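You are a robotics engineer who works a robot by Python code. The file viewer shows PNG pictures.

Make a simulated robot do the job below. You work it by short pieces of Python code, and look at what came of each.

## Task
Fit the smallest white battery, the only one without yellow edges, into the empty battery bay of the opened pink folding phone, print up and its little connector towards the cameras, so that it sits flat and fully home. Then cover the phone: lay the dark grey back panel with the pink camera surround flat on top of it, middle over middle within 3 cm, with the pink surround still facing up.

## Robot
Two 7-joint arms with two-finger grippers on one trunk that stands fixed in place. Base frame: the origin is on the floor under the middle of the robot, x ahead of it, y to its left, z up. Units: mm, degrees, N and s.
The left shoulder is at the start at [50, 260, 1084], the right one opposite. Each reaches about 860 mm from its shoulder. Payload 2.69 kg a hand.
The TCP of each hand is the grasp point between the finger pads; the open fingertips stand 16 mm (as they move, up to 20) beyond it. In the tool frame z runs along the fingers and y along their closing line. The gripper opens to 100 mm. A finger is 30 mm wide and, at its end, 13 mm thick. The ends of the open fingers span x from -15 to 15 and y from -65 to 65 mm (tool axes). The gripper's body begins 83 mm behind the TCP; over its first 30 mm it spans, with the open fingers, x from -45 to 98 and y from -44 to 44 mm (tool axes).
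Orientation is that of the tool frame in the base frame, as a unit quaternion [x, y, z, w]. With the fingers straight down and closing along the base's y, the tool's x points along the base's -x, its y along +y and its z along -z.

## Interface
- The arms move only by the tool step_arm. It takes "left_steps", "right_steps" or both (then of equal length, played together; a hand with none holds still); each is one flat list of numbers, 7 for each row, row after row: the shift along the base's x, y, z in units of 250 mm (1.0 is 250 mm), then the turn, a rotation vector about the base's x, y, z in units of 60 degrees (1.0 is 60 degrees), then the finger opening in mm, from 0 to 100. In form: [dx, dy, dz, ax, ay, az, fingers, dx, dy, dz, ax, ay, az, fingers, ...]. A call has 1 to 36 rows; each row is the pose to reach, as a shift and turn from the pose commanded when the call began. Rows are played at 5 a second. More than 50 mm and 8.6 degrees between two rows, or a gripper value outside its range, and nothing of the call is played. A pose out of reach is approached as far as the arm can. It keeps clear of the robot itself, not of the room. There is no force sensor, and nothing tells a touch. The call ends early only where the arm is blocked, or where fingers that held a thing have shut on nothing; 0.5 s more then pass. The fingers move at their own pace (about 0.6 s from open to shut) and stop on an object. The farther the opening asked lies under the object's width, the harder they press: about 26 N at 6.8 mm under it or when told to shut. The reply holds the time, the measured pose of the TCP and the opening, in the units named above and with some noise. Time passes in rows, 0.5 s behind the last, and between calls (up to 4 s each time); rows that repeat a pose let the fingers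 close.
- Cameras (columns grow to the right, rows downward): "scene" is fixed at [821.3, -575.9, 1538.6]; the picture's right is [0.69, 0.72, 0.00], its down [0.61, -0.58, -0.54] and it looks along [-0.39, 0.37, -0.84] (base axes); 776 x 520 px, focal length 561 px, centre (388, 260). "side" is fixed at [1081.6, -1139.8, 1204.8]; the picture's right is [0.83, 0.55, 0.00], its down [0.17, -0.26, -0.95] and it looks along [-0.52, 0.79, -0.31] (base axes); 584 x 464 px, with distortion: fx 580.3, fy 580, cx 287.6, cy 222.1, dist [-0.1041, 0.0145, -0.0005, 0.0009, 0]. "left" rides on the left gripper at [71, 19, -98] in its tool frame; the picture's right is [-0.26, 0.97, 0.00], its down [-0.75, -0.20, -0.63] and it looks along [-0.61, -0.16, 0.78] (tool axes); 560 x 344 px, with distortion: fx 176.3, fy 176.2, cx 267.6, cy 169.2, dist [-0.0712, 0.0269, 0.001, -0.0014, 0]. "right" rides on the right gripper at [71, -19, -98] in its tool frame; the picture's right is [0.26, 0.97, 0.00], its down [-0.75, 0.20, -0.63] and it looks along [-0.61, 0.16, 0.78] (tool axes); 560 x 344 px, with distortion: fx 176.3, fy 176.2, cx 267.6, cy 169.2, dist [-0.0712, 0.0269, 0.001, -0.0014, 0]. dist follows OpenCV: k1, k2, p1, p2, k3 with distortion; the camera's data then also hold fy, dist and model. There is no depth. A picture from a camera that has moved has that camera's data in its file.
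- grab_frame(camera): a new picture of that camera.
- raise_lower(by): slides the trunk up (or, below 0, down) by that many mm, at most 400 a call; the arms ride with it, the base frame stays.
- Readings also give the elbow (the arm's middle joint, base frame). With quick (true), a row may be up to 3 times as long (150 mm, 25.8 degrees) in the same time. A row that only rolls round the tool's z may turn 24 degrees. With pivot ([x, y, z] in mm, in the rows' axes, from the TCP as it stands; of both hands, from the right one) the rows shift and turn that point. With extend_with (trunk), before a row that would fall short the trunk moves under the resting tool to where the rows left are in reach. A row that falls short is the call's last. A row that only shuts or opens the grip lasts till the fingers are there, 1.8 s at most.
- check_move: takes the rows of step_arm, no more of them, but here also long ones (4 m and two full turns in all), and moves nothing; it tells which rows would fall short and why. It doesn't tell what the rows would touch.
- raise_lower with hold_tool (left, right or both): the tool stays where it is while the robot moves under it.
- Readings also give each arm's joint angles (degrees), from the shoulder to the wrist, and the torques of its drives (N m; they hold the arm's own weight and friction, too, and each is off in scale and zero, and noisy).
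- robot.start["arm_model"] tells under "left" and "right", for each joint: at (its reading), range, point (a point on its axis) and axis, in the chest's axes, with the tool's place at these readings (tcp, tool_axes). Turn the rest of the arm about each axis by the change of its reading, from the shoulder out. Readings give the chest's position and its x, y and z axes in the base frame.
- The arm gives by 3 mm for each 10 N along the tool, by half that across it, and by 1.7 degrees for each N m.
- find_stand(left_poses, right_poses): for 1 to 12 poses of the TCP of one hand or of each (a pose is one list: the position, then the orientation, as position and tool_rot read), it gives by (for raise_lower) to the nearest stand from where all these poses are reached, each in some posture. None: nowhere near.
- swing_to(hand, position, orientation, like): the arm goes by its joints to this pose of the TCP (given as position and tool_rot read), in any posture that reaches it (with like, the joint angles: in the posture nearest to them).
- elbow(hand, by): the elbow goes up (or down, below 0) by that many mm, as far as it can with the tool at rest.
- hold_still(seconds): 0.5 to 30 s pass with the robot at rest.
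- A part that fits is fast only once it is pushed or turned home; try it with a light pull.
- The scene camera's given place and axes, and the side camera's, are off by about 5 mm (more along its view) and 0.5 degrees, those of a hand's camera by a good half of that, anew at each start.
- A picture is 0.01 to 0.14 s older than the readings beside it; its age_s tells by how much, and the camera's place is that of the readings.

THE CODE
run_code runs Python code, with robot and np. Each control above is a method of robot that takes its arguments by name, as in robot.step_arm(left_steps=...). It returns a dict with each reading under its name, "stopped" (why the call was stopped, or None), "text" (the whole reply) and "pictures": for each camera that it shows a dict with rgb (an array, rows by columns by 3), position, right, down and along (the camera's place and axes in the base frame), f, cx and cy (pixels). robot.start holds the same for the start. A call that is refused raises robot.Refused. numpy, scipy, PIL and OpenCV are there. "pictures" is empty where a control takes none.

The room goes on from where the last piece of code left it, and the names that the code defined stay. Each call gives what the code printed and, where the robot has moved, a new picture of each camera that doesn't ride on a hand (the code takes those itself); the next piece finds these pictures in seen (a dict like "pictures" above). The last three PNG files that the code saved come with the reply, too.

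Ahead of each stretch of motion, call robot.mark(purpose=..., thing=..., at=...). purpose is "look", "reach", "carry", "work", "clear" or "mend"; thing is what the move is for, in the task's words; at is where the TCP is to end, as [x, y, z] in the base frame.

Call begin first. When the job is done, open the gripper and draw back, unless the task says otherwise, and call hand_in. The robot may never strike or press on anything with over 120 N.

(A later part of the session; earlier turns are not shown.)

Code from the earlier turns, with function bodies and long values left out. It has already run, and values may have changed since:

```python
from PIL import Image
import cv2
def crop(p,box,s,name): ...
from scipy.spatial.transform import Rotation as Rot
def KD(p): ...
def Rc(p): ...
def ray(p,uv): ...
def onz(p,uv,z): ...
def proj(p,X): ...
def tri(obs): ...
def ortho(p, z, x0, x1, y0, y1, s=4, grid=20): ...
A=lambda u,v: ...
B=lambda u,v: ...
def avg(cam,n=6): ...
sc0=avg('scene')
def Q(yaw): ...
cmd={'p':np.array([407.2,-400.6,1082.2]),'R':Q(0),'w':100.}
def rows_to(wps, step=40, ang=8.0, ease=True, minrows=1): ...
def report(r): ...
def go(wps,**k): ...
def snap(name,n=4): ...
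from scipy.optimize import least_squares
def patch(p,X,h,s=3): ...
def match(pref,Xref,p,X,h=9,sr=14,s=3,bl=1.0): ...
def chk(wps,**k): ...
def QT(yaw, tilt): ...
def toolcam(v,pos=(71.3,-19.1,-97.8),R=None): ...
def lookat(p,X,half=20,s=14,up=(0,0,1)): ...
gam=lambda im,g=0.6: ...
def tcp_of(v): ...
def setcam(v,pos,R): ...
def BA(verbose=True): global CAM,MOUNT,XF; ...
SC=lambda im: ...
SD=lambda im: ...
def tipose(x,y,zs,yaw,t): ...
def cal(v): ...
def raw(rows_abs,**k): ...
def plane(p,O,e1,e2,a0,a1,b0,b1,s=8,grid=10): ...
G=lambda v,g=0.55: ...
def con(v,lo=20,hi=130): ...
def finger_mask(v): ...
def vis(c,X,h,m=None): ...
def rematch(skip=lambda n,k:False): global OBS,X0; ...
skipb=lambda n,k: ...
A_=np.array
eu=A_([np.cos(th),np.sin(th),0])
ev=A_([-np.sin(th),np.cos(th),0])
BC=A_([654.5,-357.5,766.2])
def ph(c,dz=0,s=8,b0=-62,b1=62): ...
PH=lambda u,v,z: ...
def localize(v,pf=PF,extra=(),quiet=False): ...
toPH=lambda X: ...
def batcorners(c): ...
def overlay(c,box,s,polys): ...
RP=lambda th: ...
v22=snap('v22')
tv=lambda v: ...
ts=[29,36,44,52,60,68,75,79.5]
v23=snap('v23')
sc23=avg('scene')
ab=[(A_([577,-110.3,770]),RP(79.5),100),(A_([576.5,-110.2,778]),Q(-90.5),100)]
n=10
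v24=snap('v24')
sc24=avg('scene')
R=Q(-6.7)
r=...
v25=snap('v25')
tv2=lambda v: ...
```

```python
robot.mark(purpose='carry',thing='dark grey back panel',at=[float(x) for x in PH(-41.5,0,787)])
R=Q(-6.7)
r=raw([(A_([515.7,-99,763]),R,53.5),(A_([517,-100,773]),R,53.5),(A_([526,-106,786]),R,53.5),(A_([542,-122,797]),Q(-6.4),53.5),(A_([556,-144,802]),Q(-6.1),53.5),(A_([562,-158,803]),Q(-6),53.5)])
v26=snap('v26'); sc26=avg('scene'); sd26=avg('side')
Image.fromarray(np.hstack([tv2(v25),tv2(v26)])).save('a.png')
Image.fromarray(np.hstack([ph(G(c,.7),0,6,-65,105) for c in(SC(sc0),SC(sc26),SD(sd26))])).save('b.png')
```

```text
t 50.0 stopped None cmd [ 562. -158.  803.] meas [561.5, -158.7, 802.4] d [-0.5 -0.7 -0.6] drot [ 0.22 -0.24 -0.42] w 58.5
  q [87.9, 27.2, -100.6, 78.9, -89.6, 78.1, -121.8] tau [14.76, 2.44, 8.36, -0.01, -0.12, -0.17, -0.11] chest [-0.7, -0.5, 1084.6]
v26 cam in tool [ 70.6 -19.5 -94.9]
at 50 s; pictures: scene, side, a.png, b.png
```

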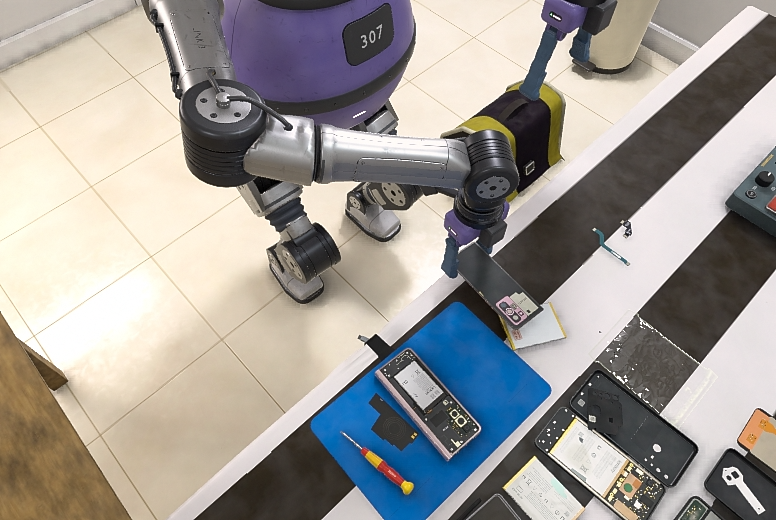

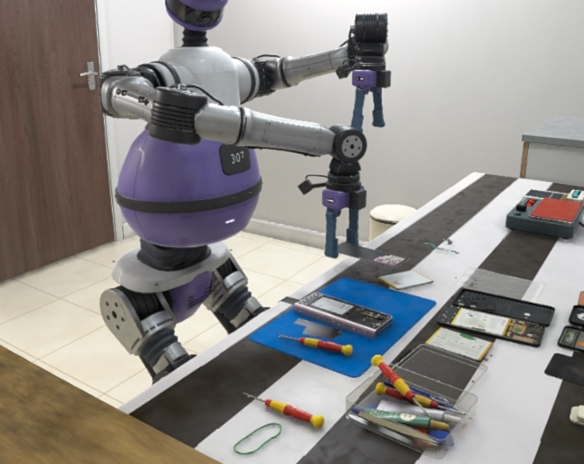

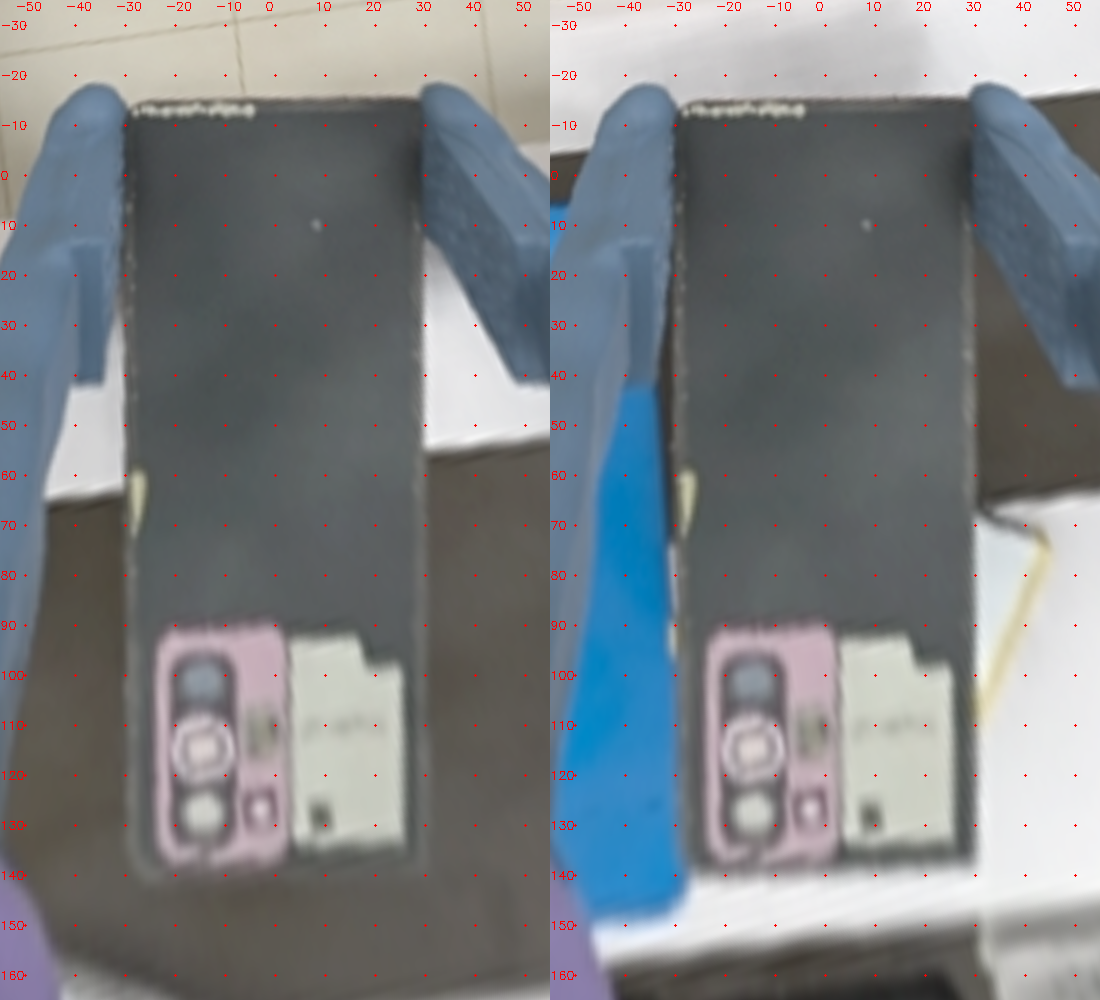

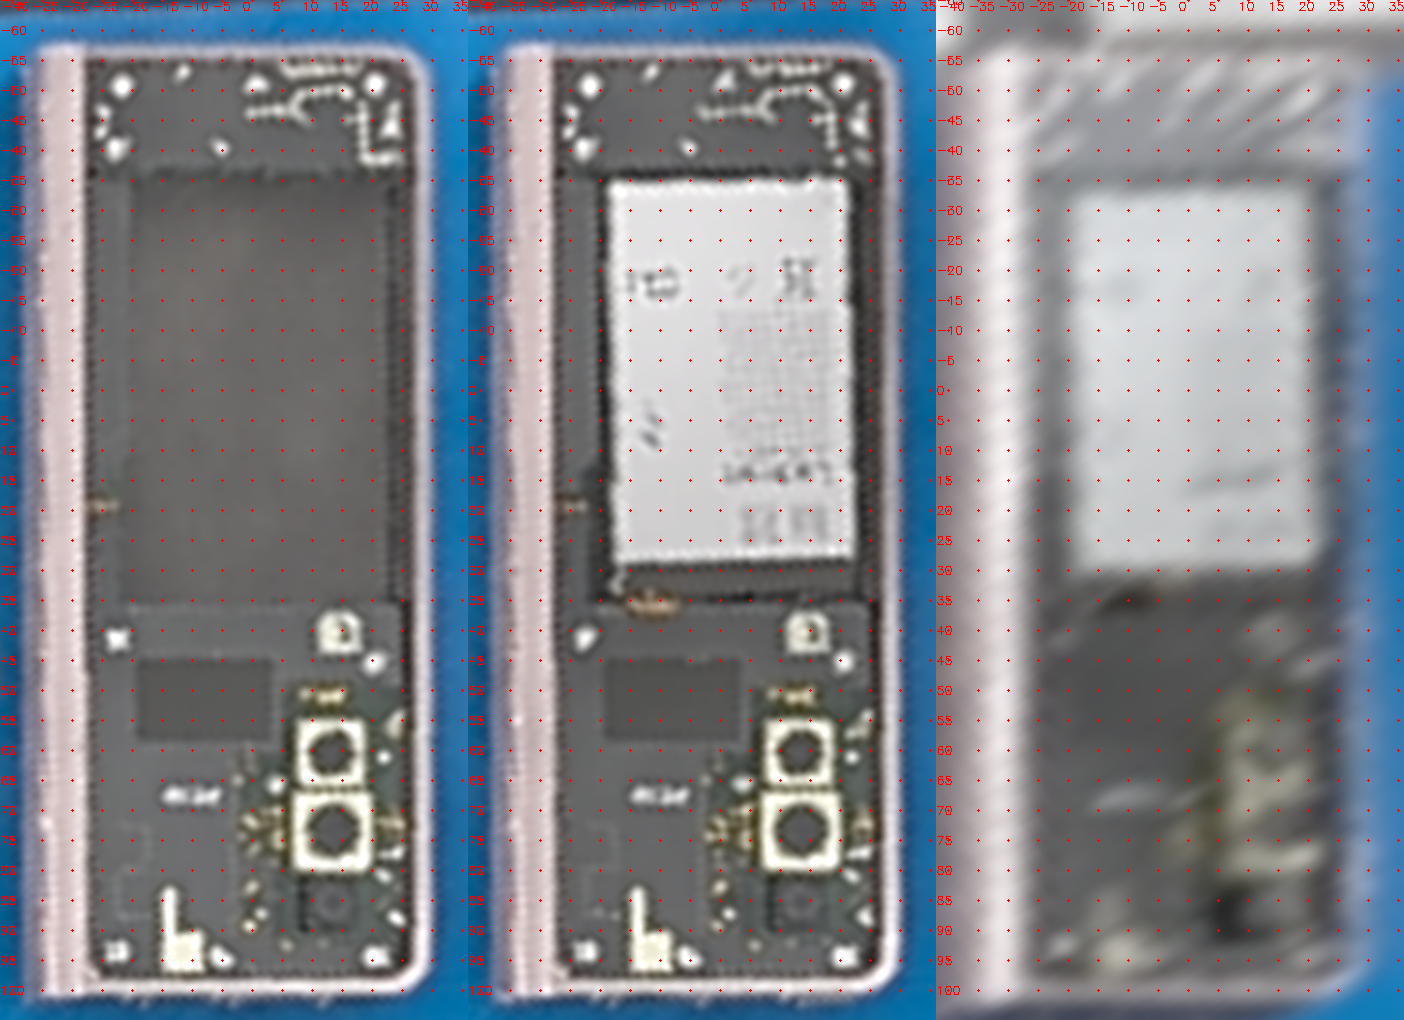

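```python
Rf=QT(-4.3,-3.6)
wps=[(PH(-46,40,804),QT(-4.6,-2.5),53.5),(PH(-41.3,3,799),Rf,53.5),(PH(-41.1,-0.5,793),Rf,53.5)]
chk(wps+[(PH(-41.1,-0.5,786),Rf,53.5)])
p0=cmd['p'].copy(); p1=PH(-41.1,-0.5,793); ab=[]
for f,z in [(.07,803.5),(.22,804),(.41,804.5),(.6,804.5),(.77,804),(.9,802),(.975,798),(1,793)]:
    p=p0+(p1-p0)*f; p[2]=z; ab.append((p,QT(-6+1.7*f,-3.6*f),53.5))
r=raw(ab)
v27=snap('v27'); sc27=avg('scene'); sd27=avg('side')
c27=cal(v27); print(toPH(c27['tcp'][0]))
Image.fromarray(np.hstack([ph(G(c,.7),0,6,-75,125) for c in(SC(sc27),c27)])).save('a.png')
crop(sd27,(275,255,400,345),10,'b.png')
Image.fromarray(np.hstack([tv2(v26),tv2(v27)])).save('c.png')
```

```text
7 every row is in reach
t 51.9 stopped None cmd [ 613.5 -354.8  793. ] meas [610.4, -351.6, 794.7] d [-3.1  3.2  1.7] drot [-0.15 -0.15 -0.17] w 58.5
  q [87.5, 37.5, -101.6, 58.7, -83.4, 80.9, -154.8] tau [15.16, 2.49, 7.13, -0.42, -0.07, -0.1, -0.05] chest [0.3, -0.1, 1078.8]
v27 cam in tool [ 74.4 -15.4 -95.2]
[-44.37   2.57 793.9 ]
at 52 s; pictures: scene, side, a.png, b.png, c.png
```

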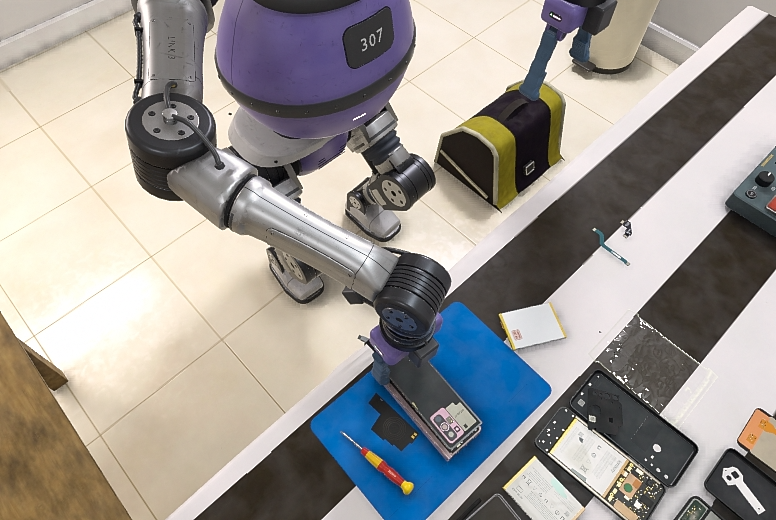

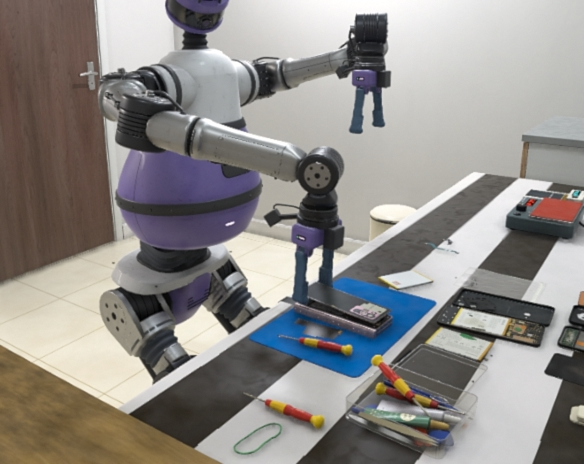

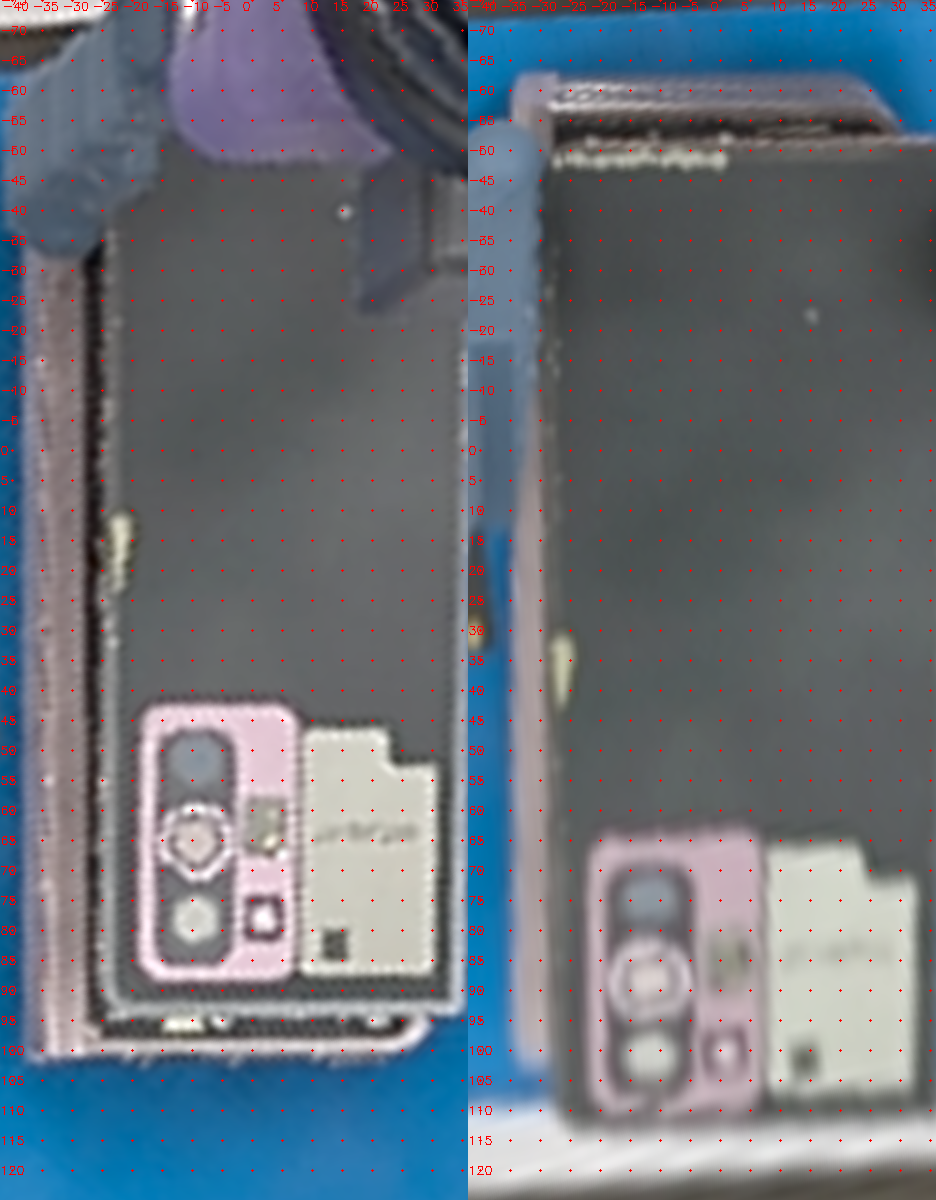

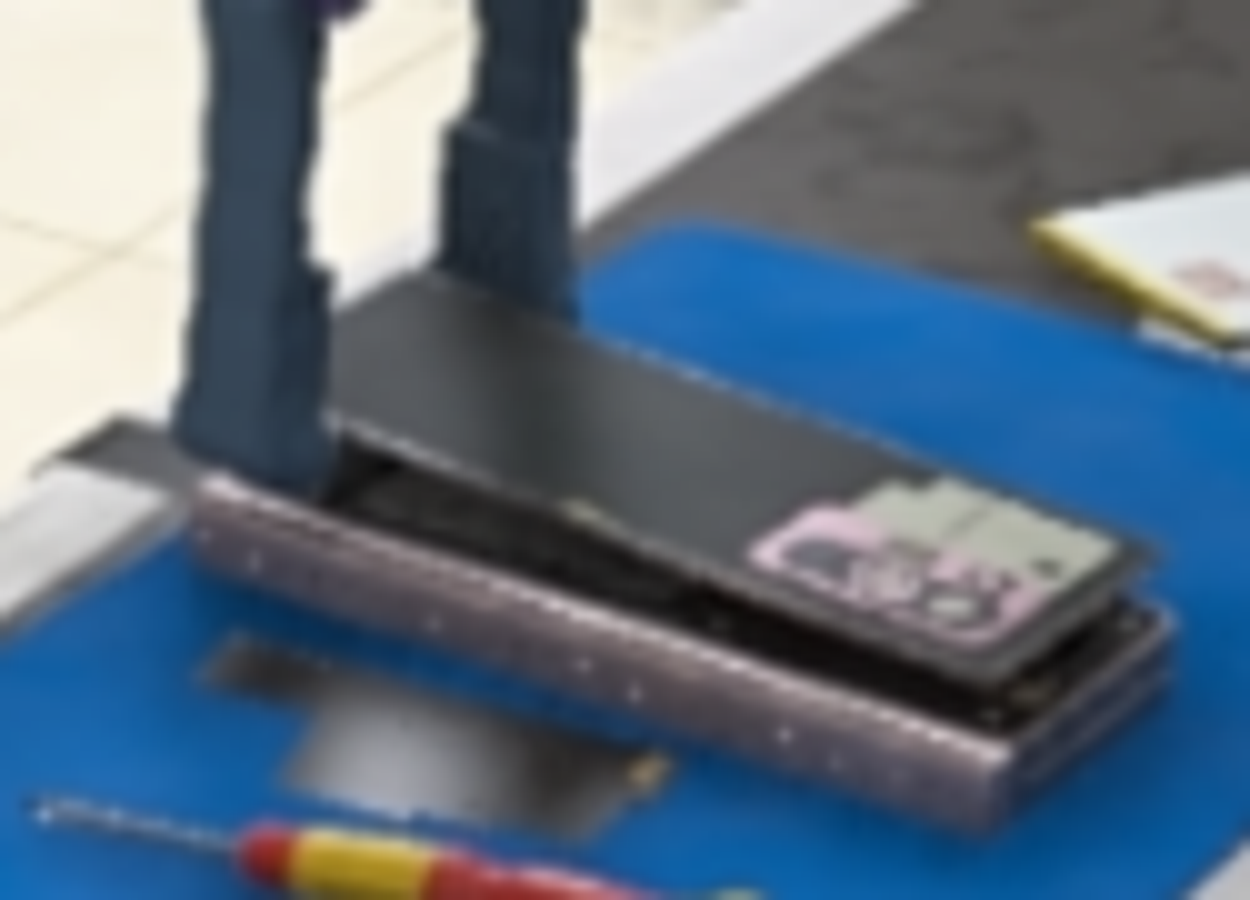

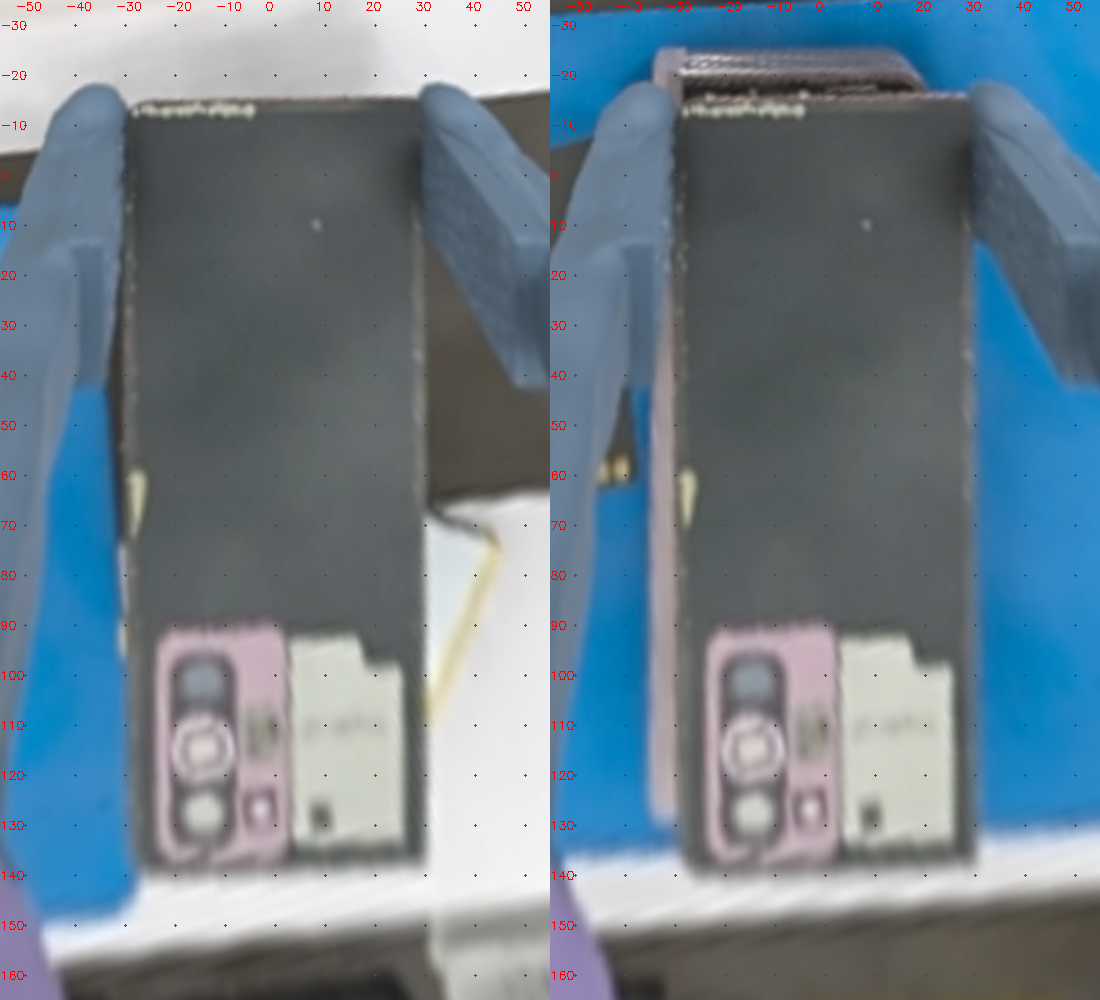

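```python
r=raw([(PH(-40.6,-1.2,790),Rf,53.5),(PH(-40.3,-1.6,787.2),Rf,53.5)])
v28=snap('v28'); sc28=avg('scene'); sd28=avg('side')
c28=cal(v28); print(toPH(c28['tcp'][0]))
ph2=lambda c,dz=0:plane(G(c,.7),BC+[0,0,dz],ev,eu,-50,45,-75,115,6,5)
Image.fromarray(np.hstack([ph2(c) for c in(SC(sc28),c28)])).save('a.png')
crop(sd28,(275,255,400,345),10,'b.png')
```

```text
t 52.6 stopped None cmd [ 614.2 -356.   787.2] meas [612.6, -354.1, 787.7] d [-1.6  1.9  0.5] drot [-0.15 -0.15 -0.17] w 58.5
  q [87.0, 37.3, -101.6, 57.9, -83.4, 80.4, -155.4] tau [15.02, 2.03, 7.33, -0.86, -0.04, -0.11, -0.13] chest [0.2, -0.2, 1078.8]
v28 cam in tool [ 72.9 -17.4 -96.9]
[-4.1960e+01  6.0000e-02  7.8746e+02]
at 53 s; pictures: scene, side, a.png, b.png
```

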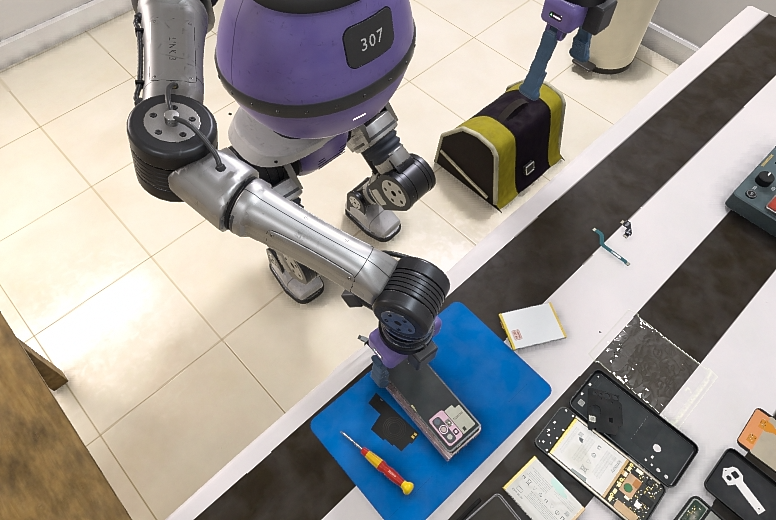

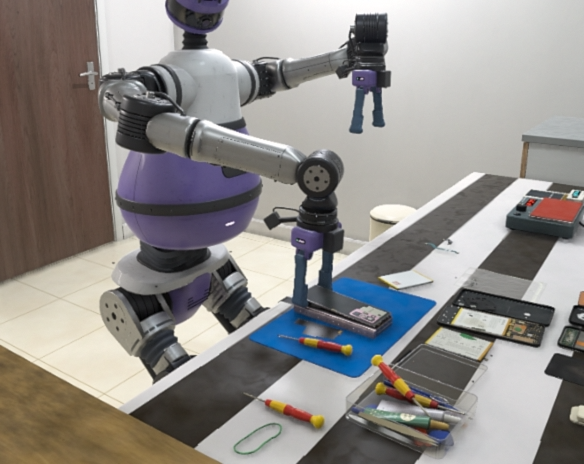

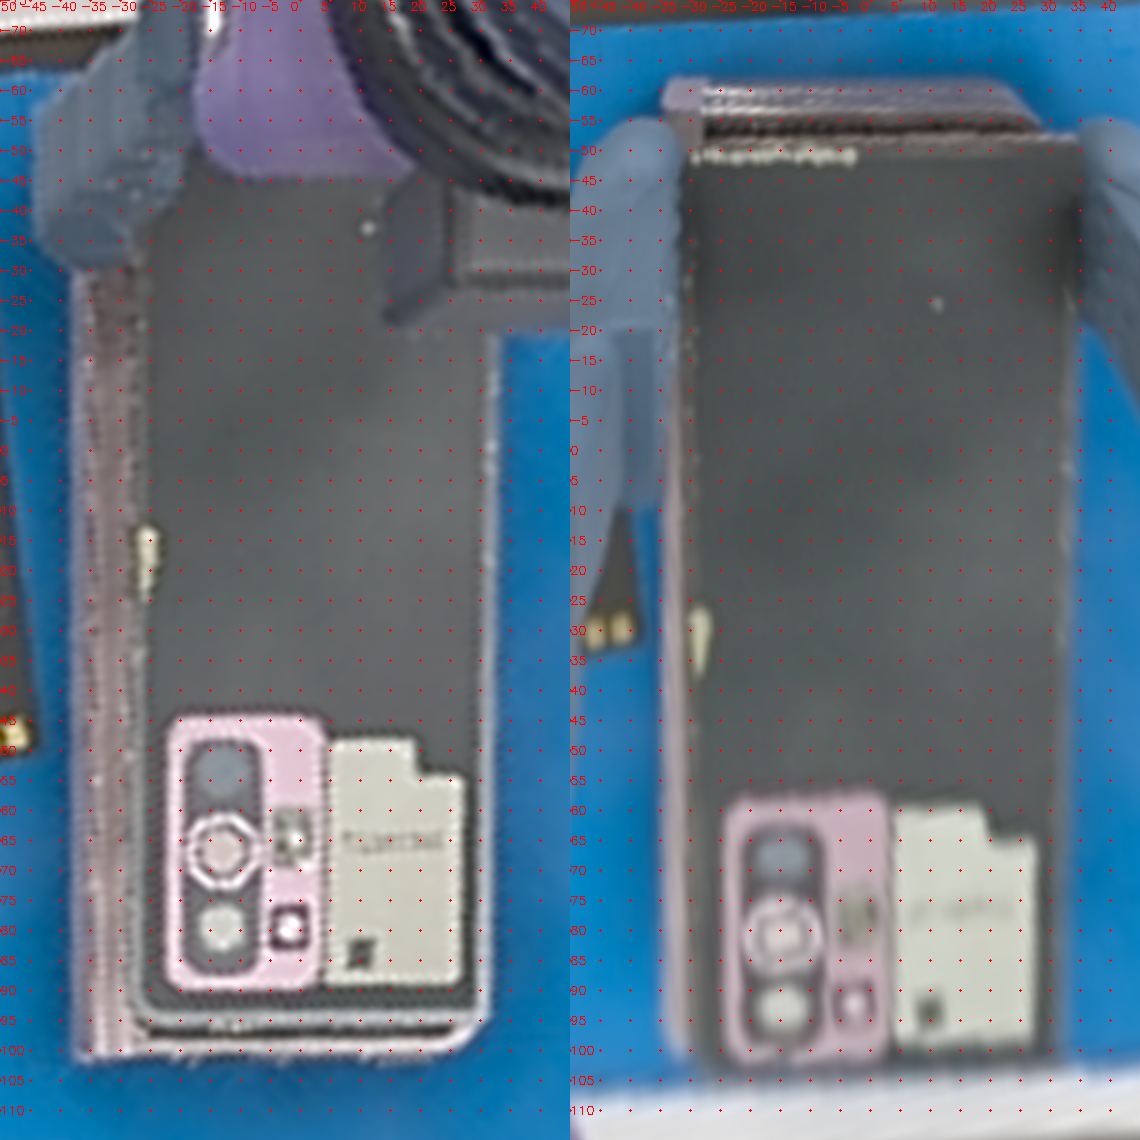

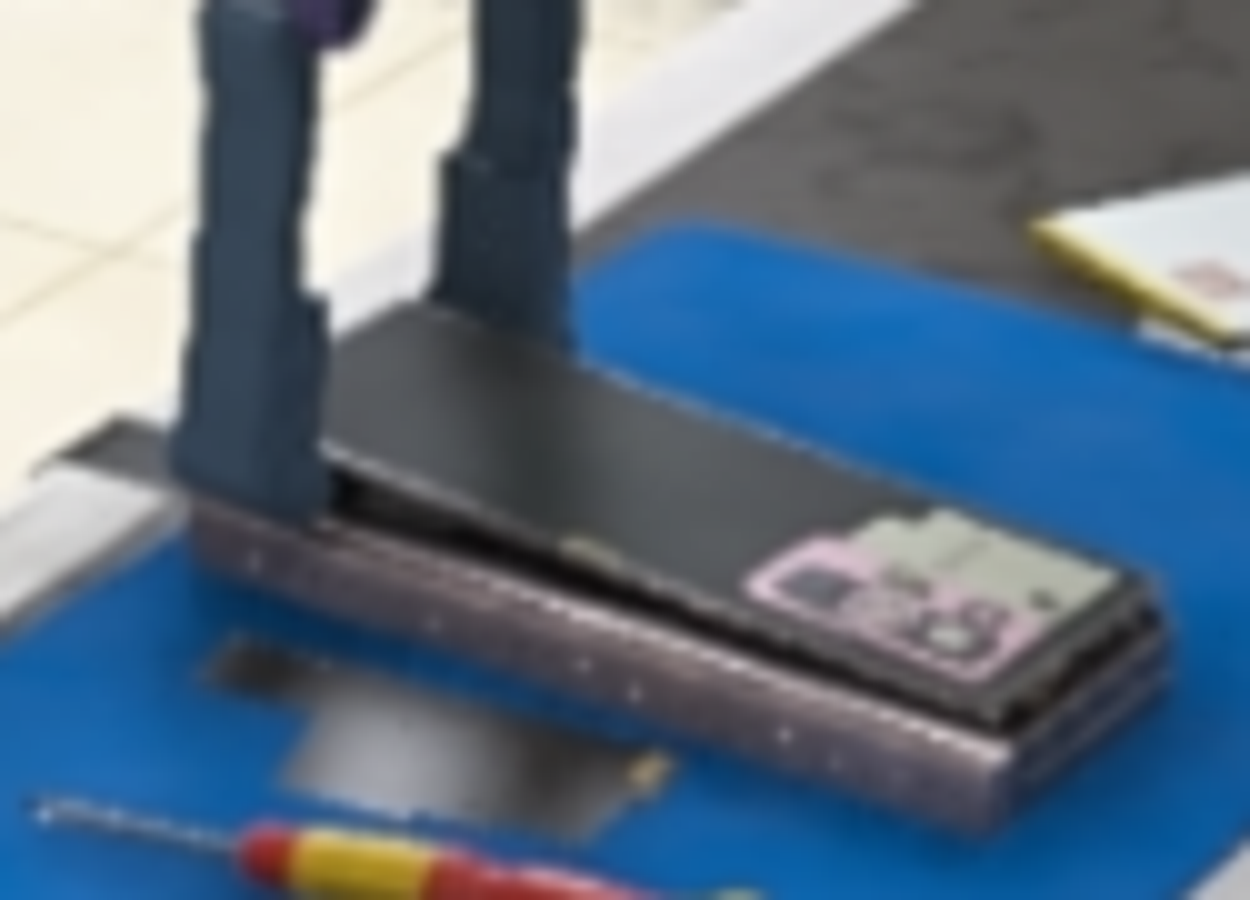

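```python
Rf2=QT(-4.2,-4.0); p=PH(-39.2,-2.2,785.2)
r=raw([(p+[0,0,0.8],Rf2,53.5),(p,Rf2,53.5),(p,Rf2,57),(p,Rf2,64)])
v29=snap('v29'); sc29=avg('scene'); sd29=avg('side')
c29=cal(v29); print(toPH(c29['tcp'][0]))
Image.fromarray(np.hstack([ph2(c) for c in(SC(sc29),c29)])).save('a.png')
crop(sd29,(275,255,400,345),10,'b.png')
crop(G(v29,.7),(170,85,370,255),6,'c.png')
```

```text
t 53.9 stopped None cmd [ 615.2 -356.7  785.2] meas [614.1, -356.8, 784.4] d [-1.1 -0.1 -0.8] drot [-0.26  0.02  0.08] w 64.0
  q [86.6, 36.5, -101.6, 56.0, -83.1, 80.9, -157.0] tau [15.13, 1.86, 7.19, -0.55, 0.03, 0.07, -0.08] chest [0.2, -0.1, 1078.8]
v29 cam in tool [ 71.9 -18.2 -97.9]
[-40.24  -2.23 784.57]
at 54 s; pictures: scene, side, a.png, b.png, c.png
```

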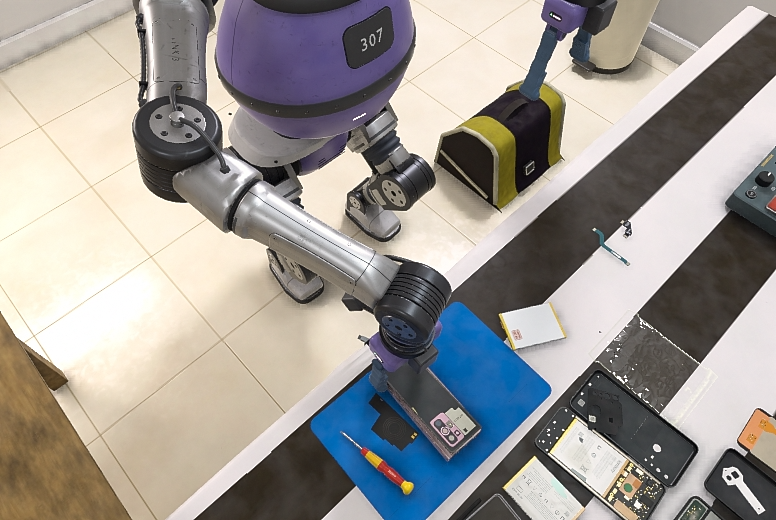

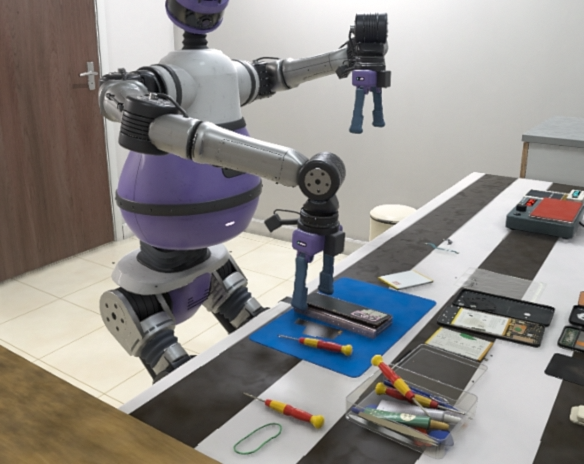

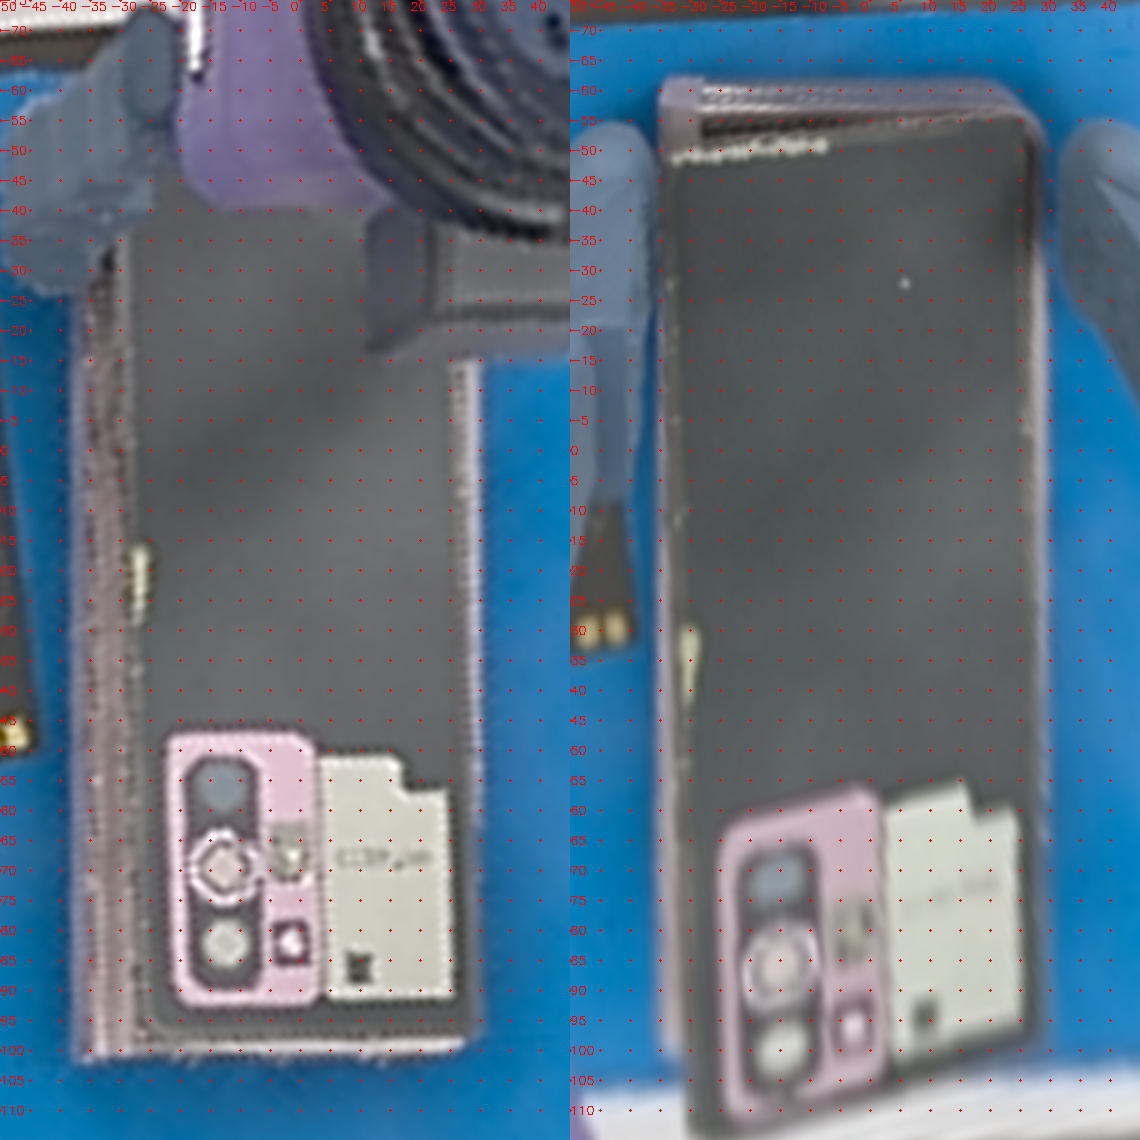

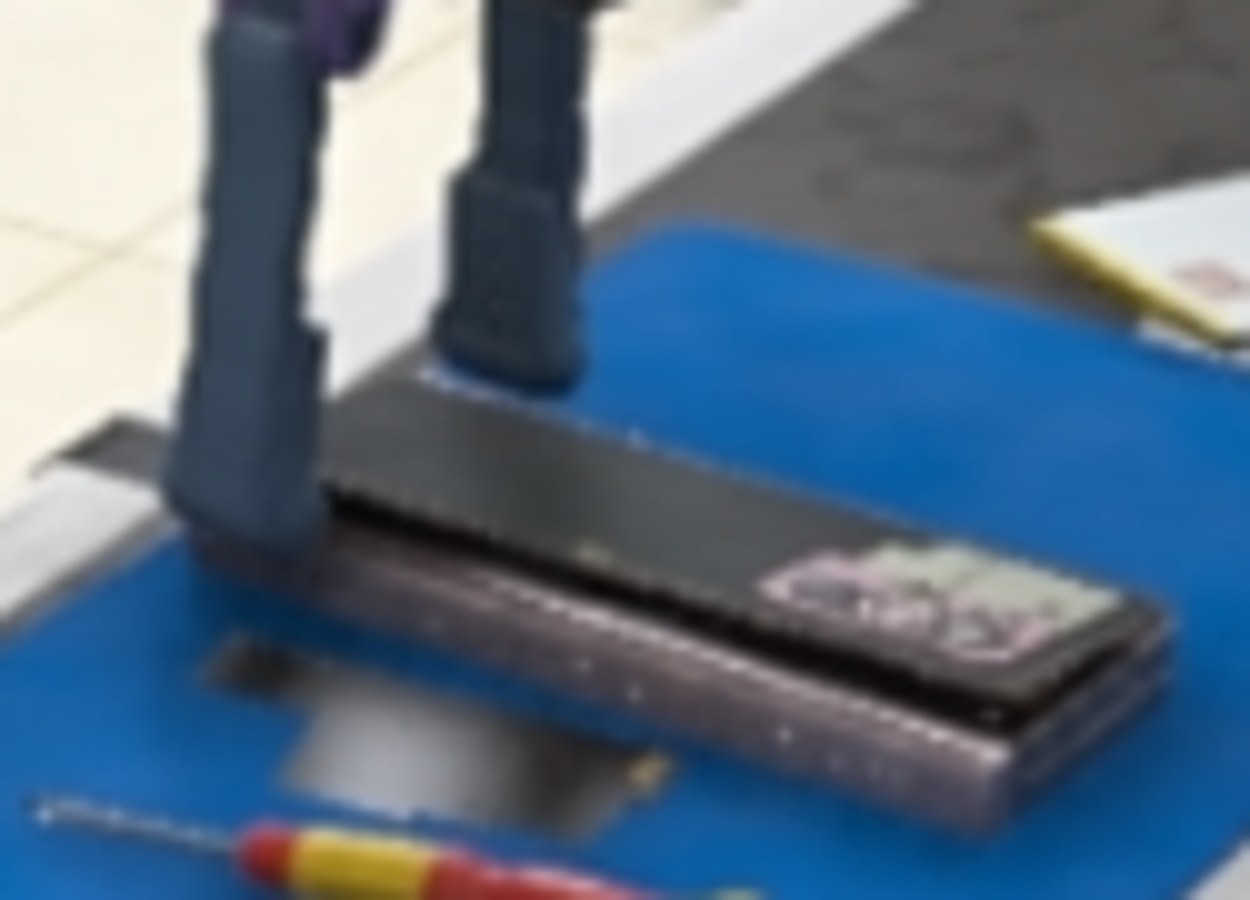

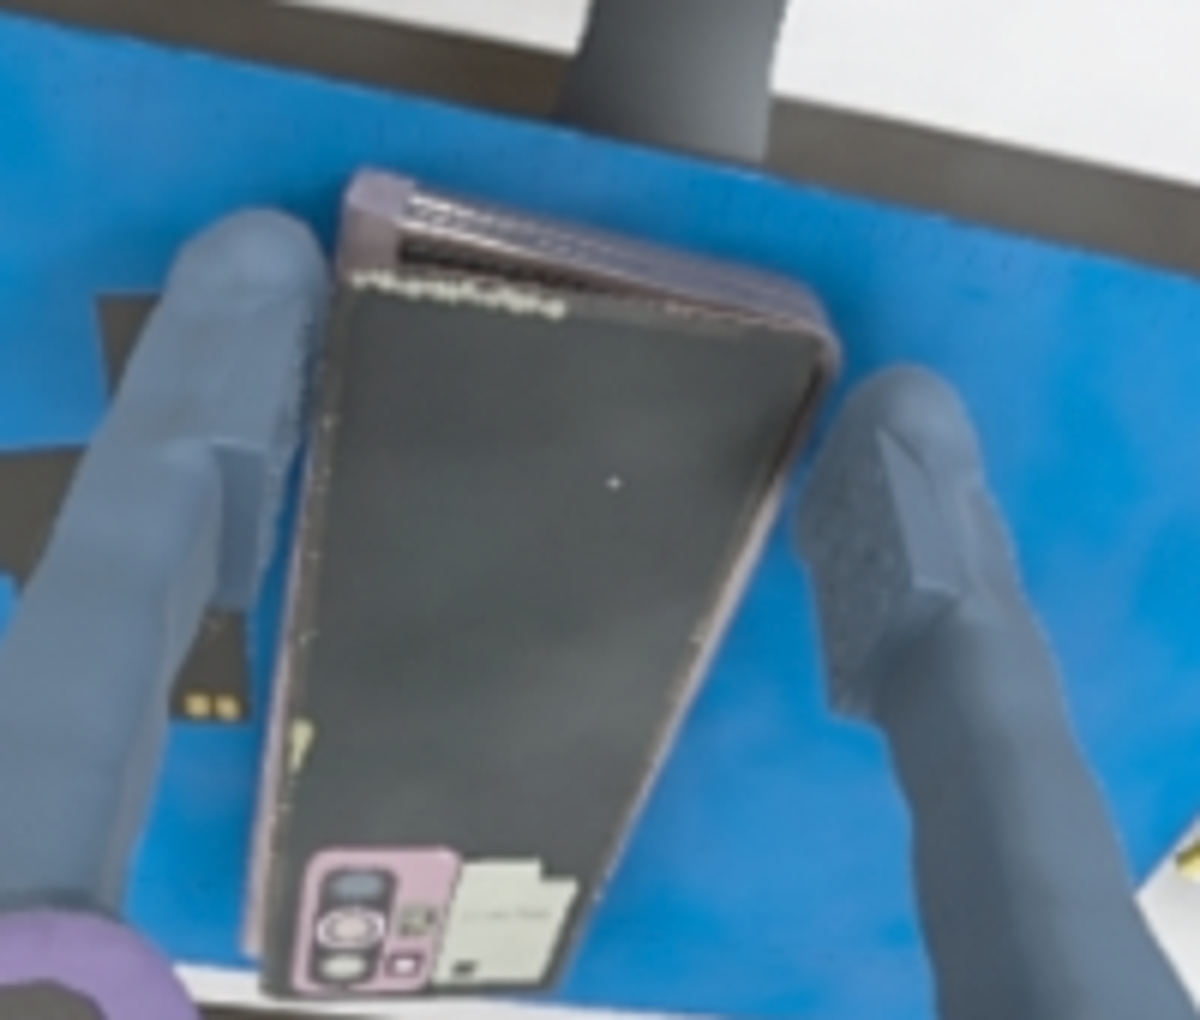

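```python
# panel texture reference: v24 (panel flat on the table)
c24=cal(v24); th24=np.radians(-6.6); pc24=A_([578.2,-104.6,750.5])
def panel_fit(cams,x0):
    # photometric fit of the panel's pose from its pink end and the gold tag
    ref=SC(sc24); a=A_([np.cos(th24),np.sin(th24),0]); b=A_([-np.sin(th24),np.cos(th24),0]); O=A_([577.2,-105.2,750.5])
    pts=[(67,9),(34,17),(66,22),(36,6),(2,-25),(-53,8.5)]
    x=A_(x0,float)
    def pose(x):
        R=Rot.from_euler('ZYX',[x[3]-4.4,-x[4],x[5]],degrees=True); return PH(*x[:3]),R
    for it in range(3):
        P_,R=pose(x); obs=[]
        for c in cams:
            for s_,t_ in pts:
                T=plane(ref,O+s_*a+t_*b,b,a,-6,6,-6,6,5,0).astype(np.float32); S=plane(c,P_+R.apply([s_,t_,0]),R.apply([0,1,0]),R.apply([1,0,0]),-11,11,-11,11,5,0).astype(np.float32)
                m=cv2.matchTemplate(cv2.GaussianBlur(S,(0,0),3),cv2.GaussianBlur(T,(0,0),4),cv2.TM_CCOEFF_NORMED); i,j=np.unravel_index(m.argmax(),m.shape)
                if m[i,j]>0.75 and 0<i<50 and 0<j<50: obs.append((c,(s_,t_,0),proj(c,P_+R.apply([s_+i/5-5,t_+j/5-5,0]))[0]))
        f=lambda x:np.concatenate([proj(c,pose(x)[0]+pose(x)[1].apply(X))[0]-uv for c,X,uv in obs])
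        x=least_squares(f,x,loss='soft_l1',f_scale=.3).x
    print('panel u,v,z,yaw,pitch,roll',x.round(1),'n',len(obs),'px',np.abs(f(x)).mean().round(2)); return x
x29=panel_fit([SC(sc29),c29,SD(sd29)],[22,-2,771.5,0.5,1,-7])
```

```text
panel u,v,z,yaw,pitch,roll [ 2.170e+01 -2.400e+00  7.716e+02  2.300e+00  7.000e-01 -9.900e+00] n 14 px 0.2
at 54 s; pictures: none, as the robot has not moved
```

```python
robot.mark(purpose='mend',thing='dark grey back panel',at=[float(x) for x in PH(-37,-4.8,787)])
Rg=QT(-4.3,3)
ab=[(PH(-39,-2.2,790),QT(-4.2,-3.5),64),(PH(-36,-2.2,798),QT(-4.2,-2),64),(PH(-31,-2.2,801),QT(-4.3,0),45),(PH(-26,-2.2,801),QT(-4.3,2),26),(PH(-24,-2.2,798),Rg,26),(PH(-24,-2.2,794),Rg,26),(PH(-24,-2.4,790.5),Rg,26),(PH(-24.5,-2.6,788),Rg,26),(PH(-27,-3,787.2),Rg,26),(PH(-30.5,-3.6,787.1),Rg,26),(PH(-34,-4.3,787),Rg,26),(PH(-37,-4.8,786.9),Rg,26)]
r=raw(ab)
v30=snap('v30'); sc30=avg('scene'); sd30=avg('side')
c30=cal(v30); print(toPH(c30['tcp'][0]))
Image.fromarray(np.hstack([ph2(c) for c in(SC(sc30),c30)])).save('a.png')
crop(sd30,(275,255,400,345),10,'b.png')
crop(G(v30,.7),(170,75,370,245),6,'c.png')
```

```text
t 56.6 stopped None cmd [ 617.2 -359.4  786.9] meas [617.2, -358.3, 787.2] d [-0.   1.1  0.3] drot [ 0.11  0.01 -0.05] w 26.1
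  q [87.2, 41.1, -101.5, 64.4, -87.4, 74.5, -152.3] tau [13.62, 1.59, 7.05, -0.37, 0.07, -0.05, -0.05] chest [-0.0, -0.1, 1078.8]
v30 cam in tool [ 72.2 -18.4 -98.9]
[-37.34  -3.7  787.33]
at 58 s; pictures: scene, side, a.png, b.png, c.png
```

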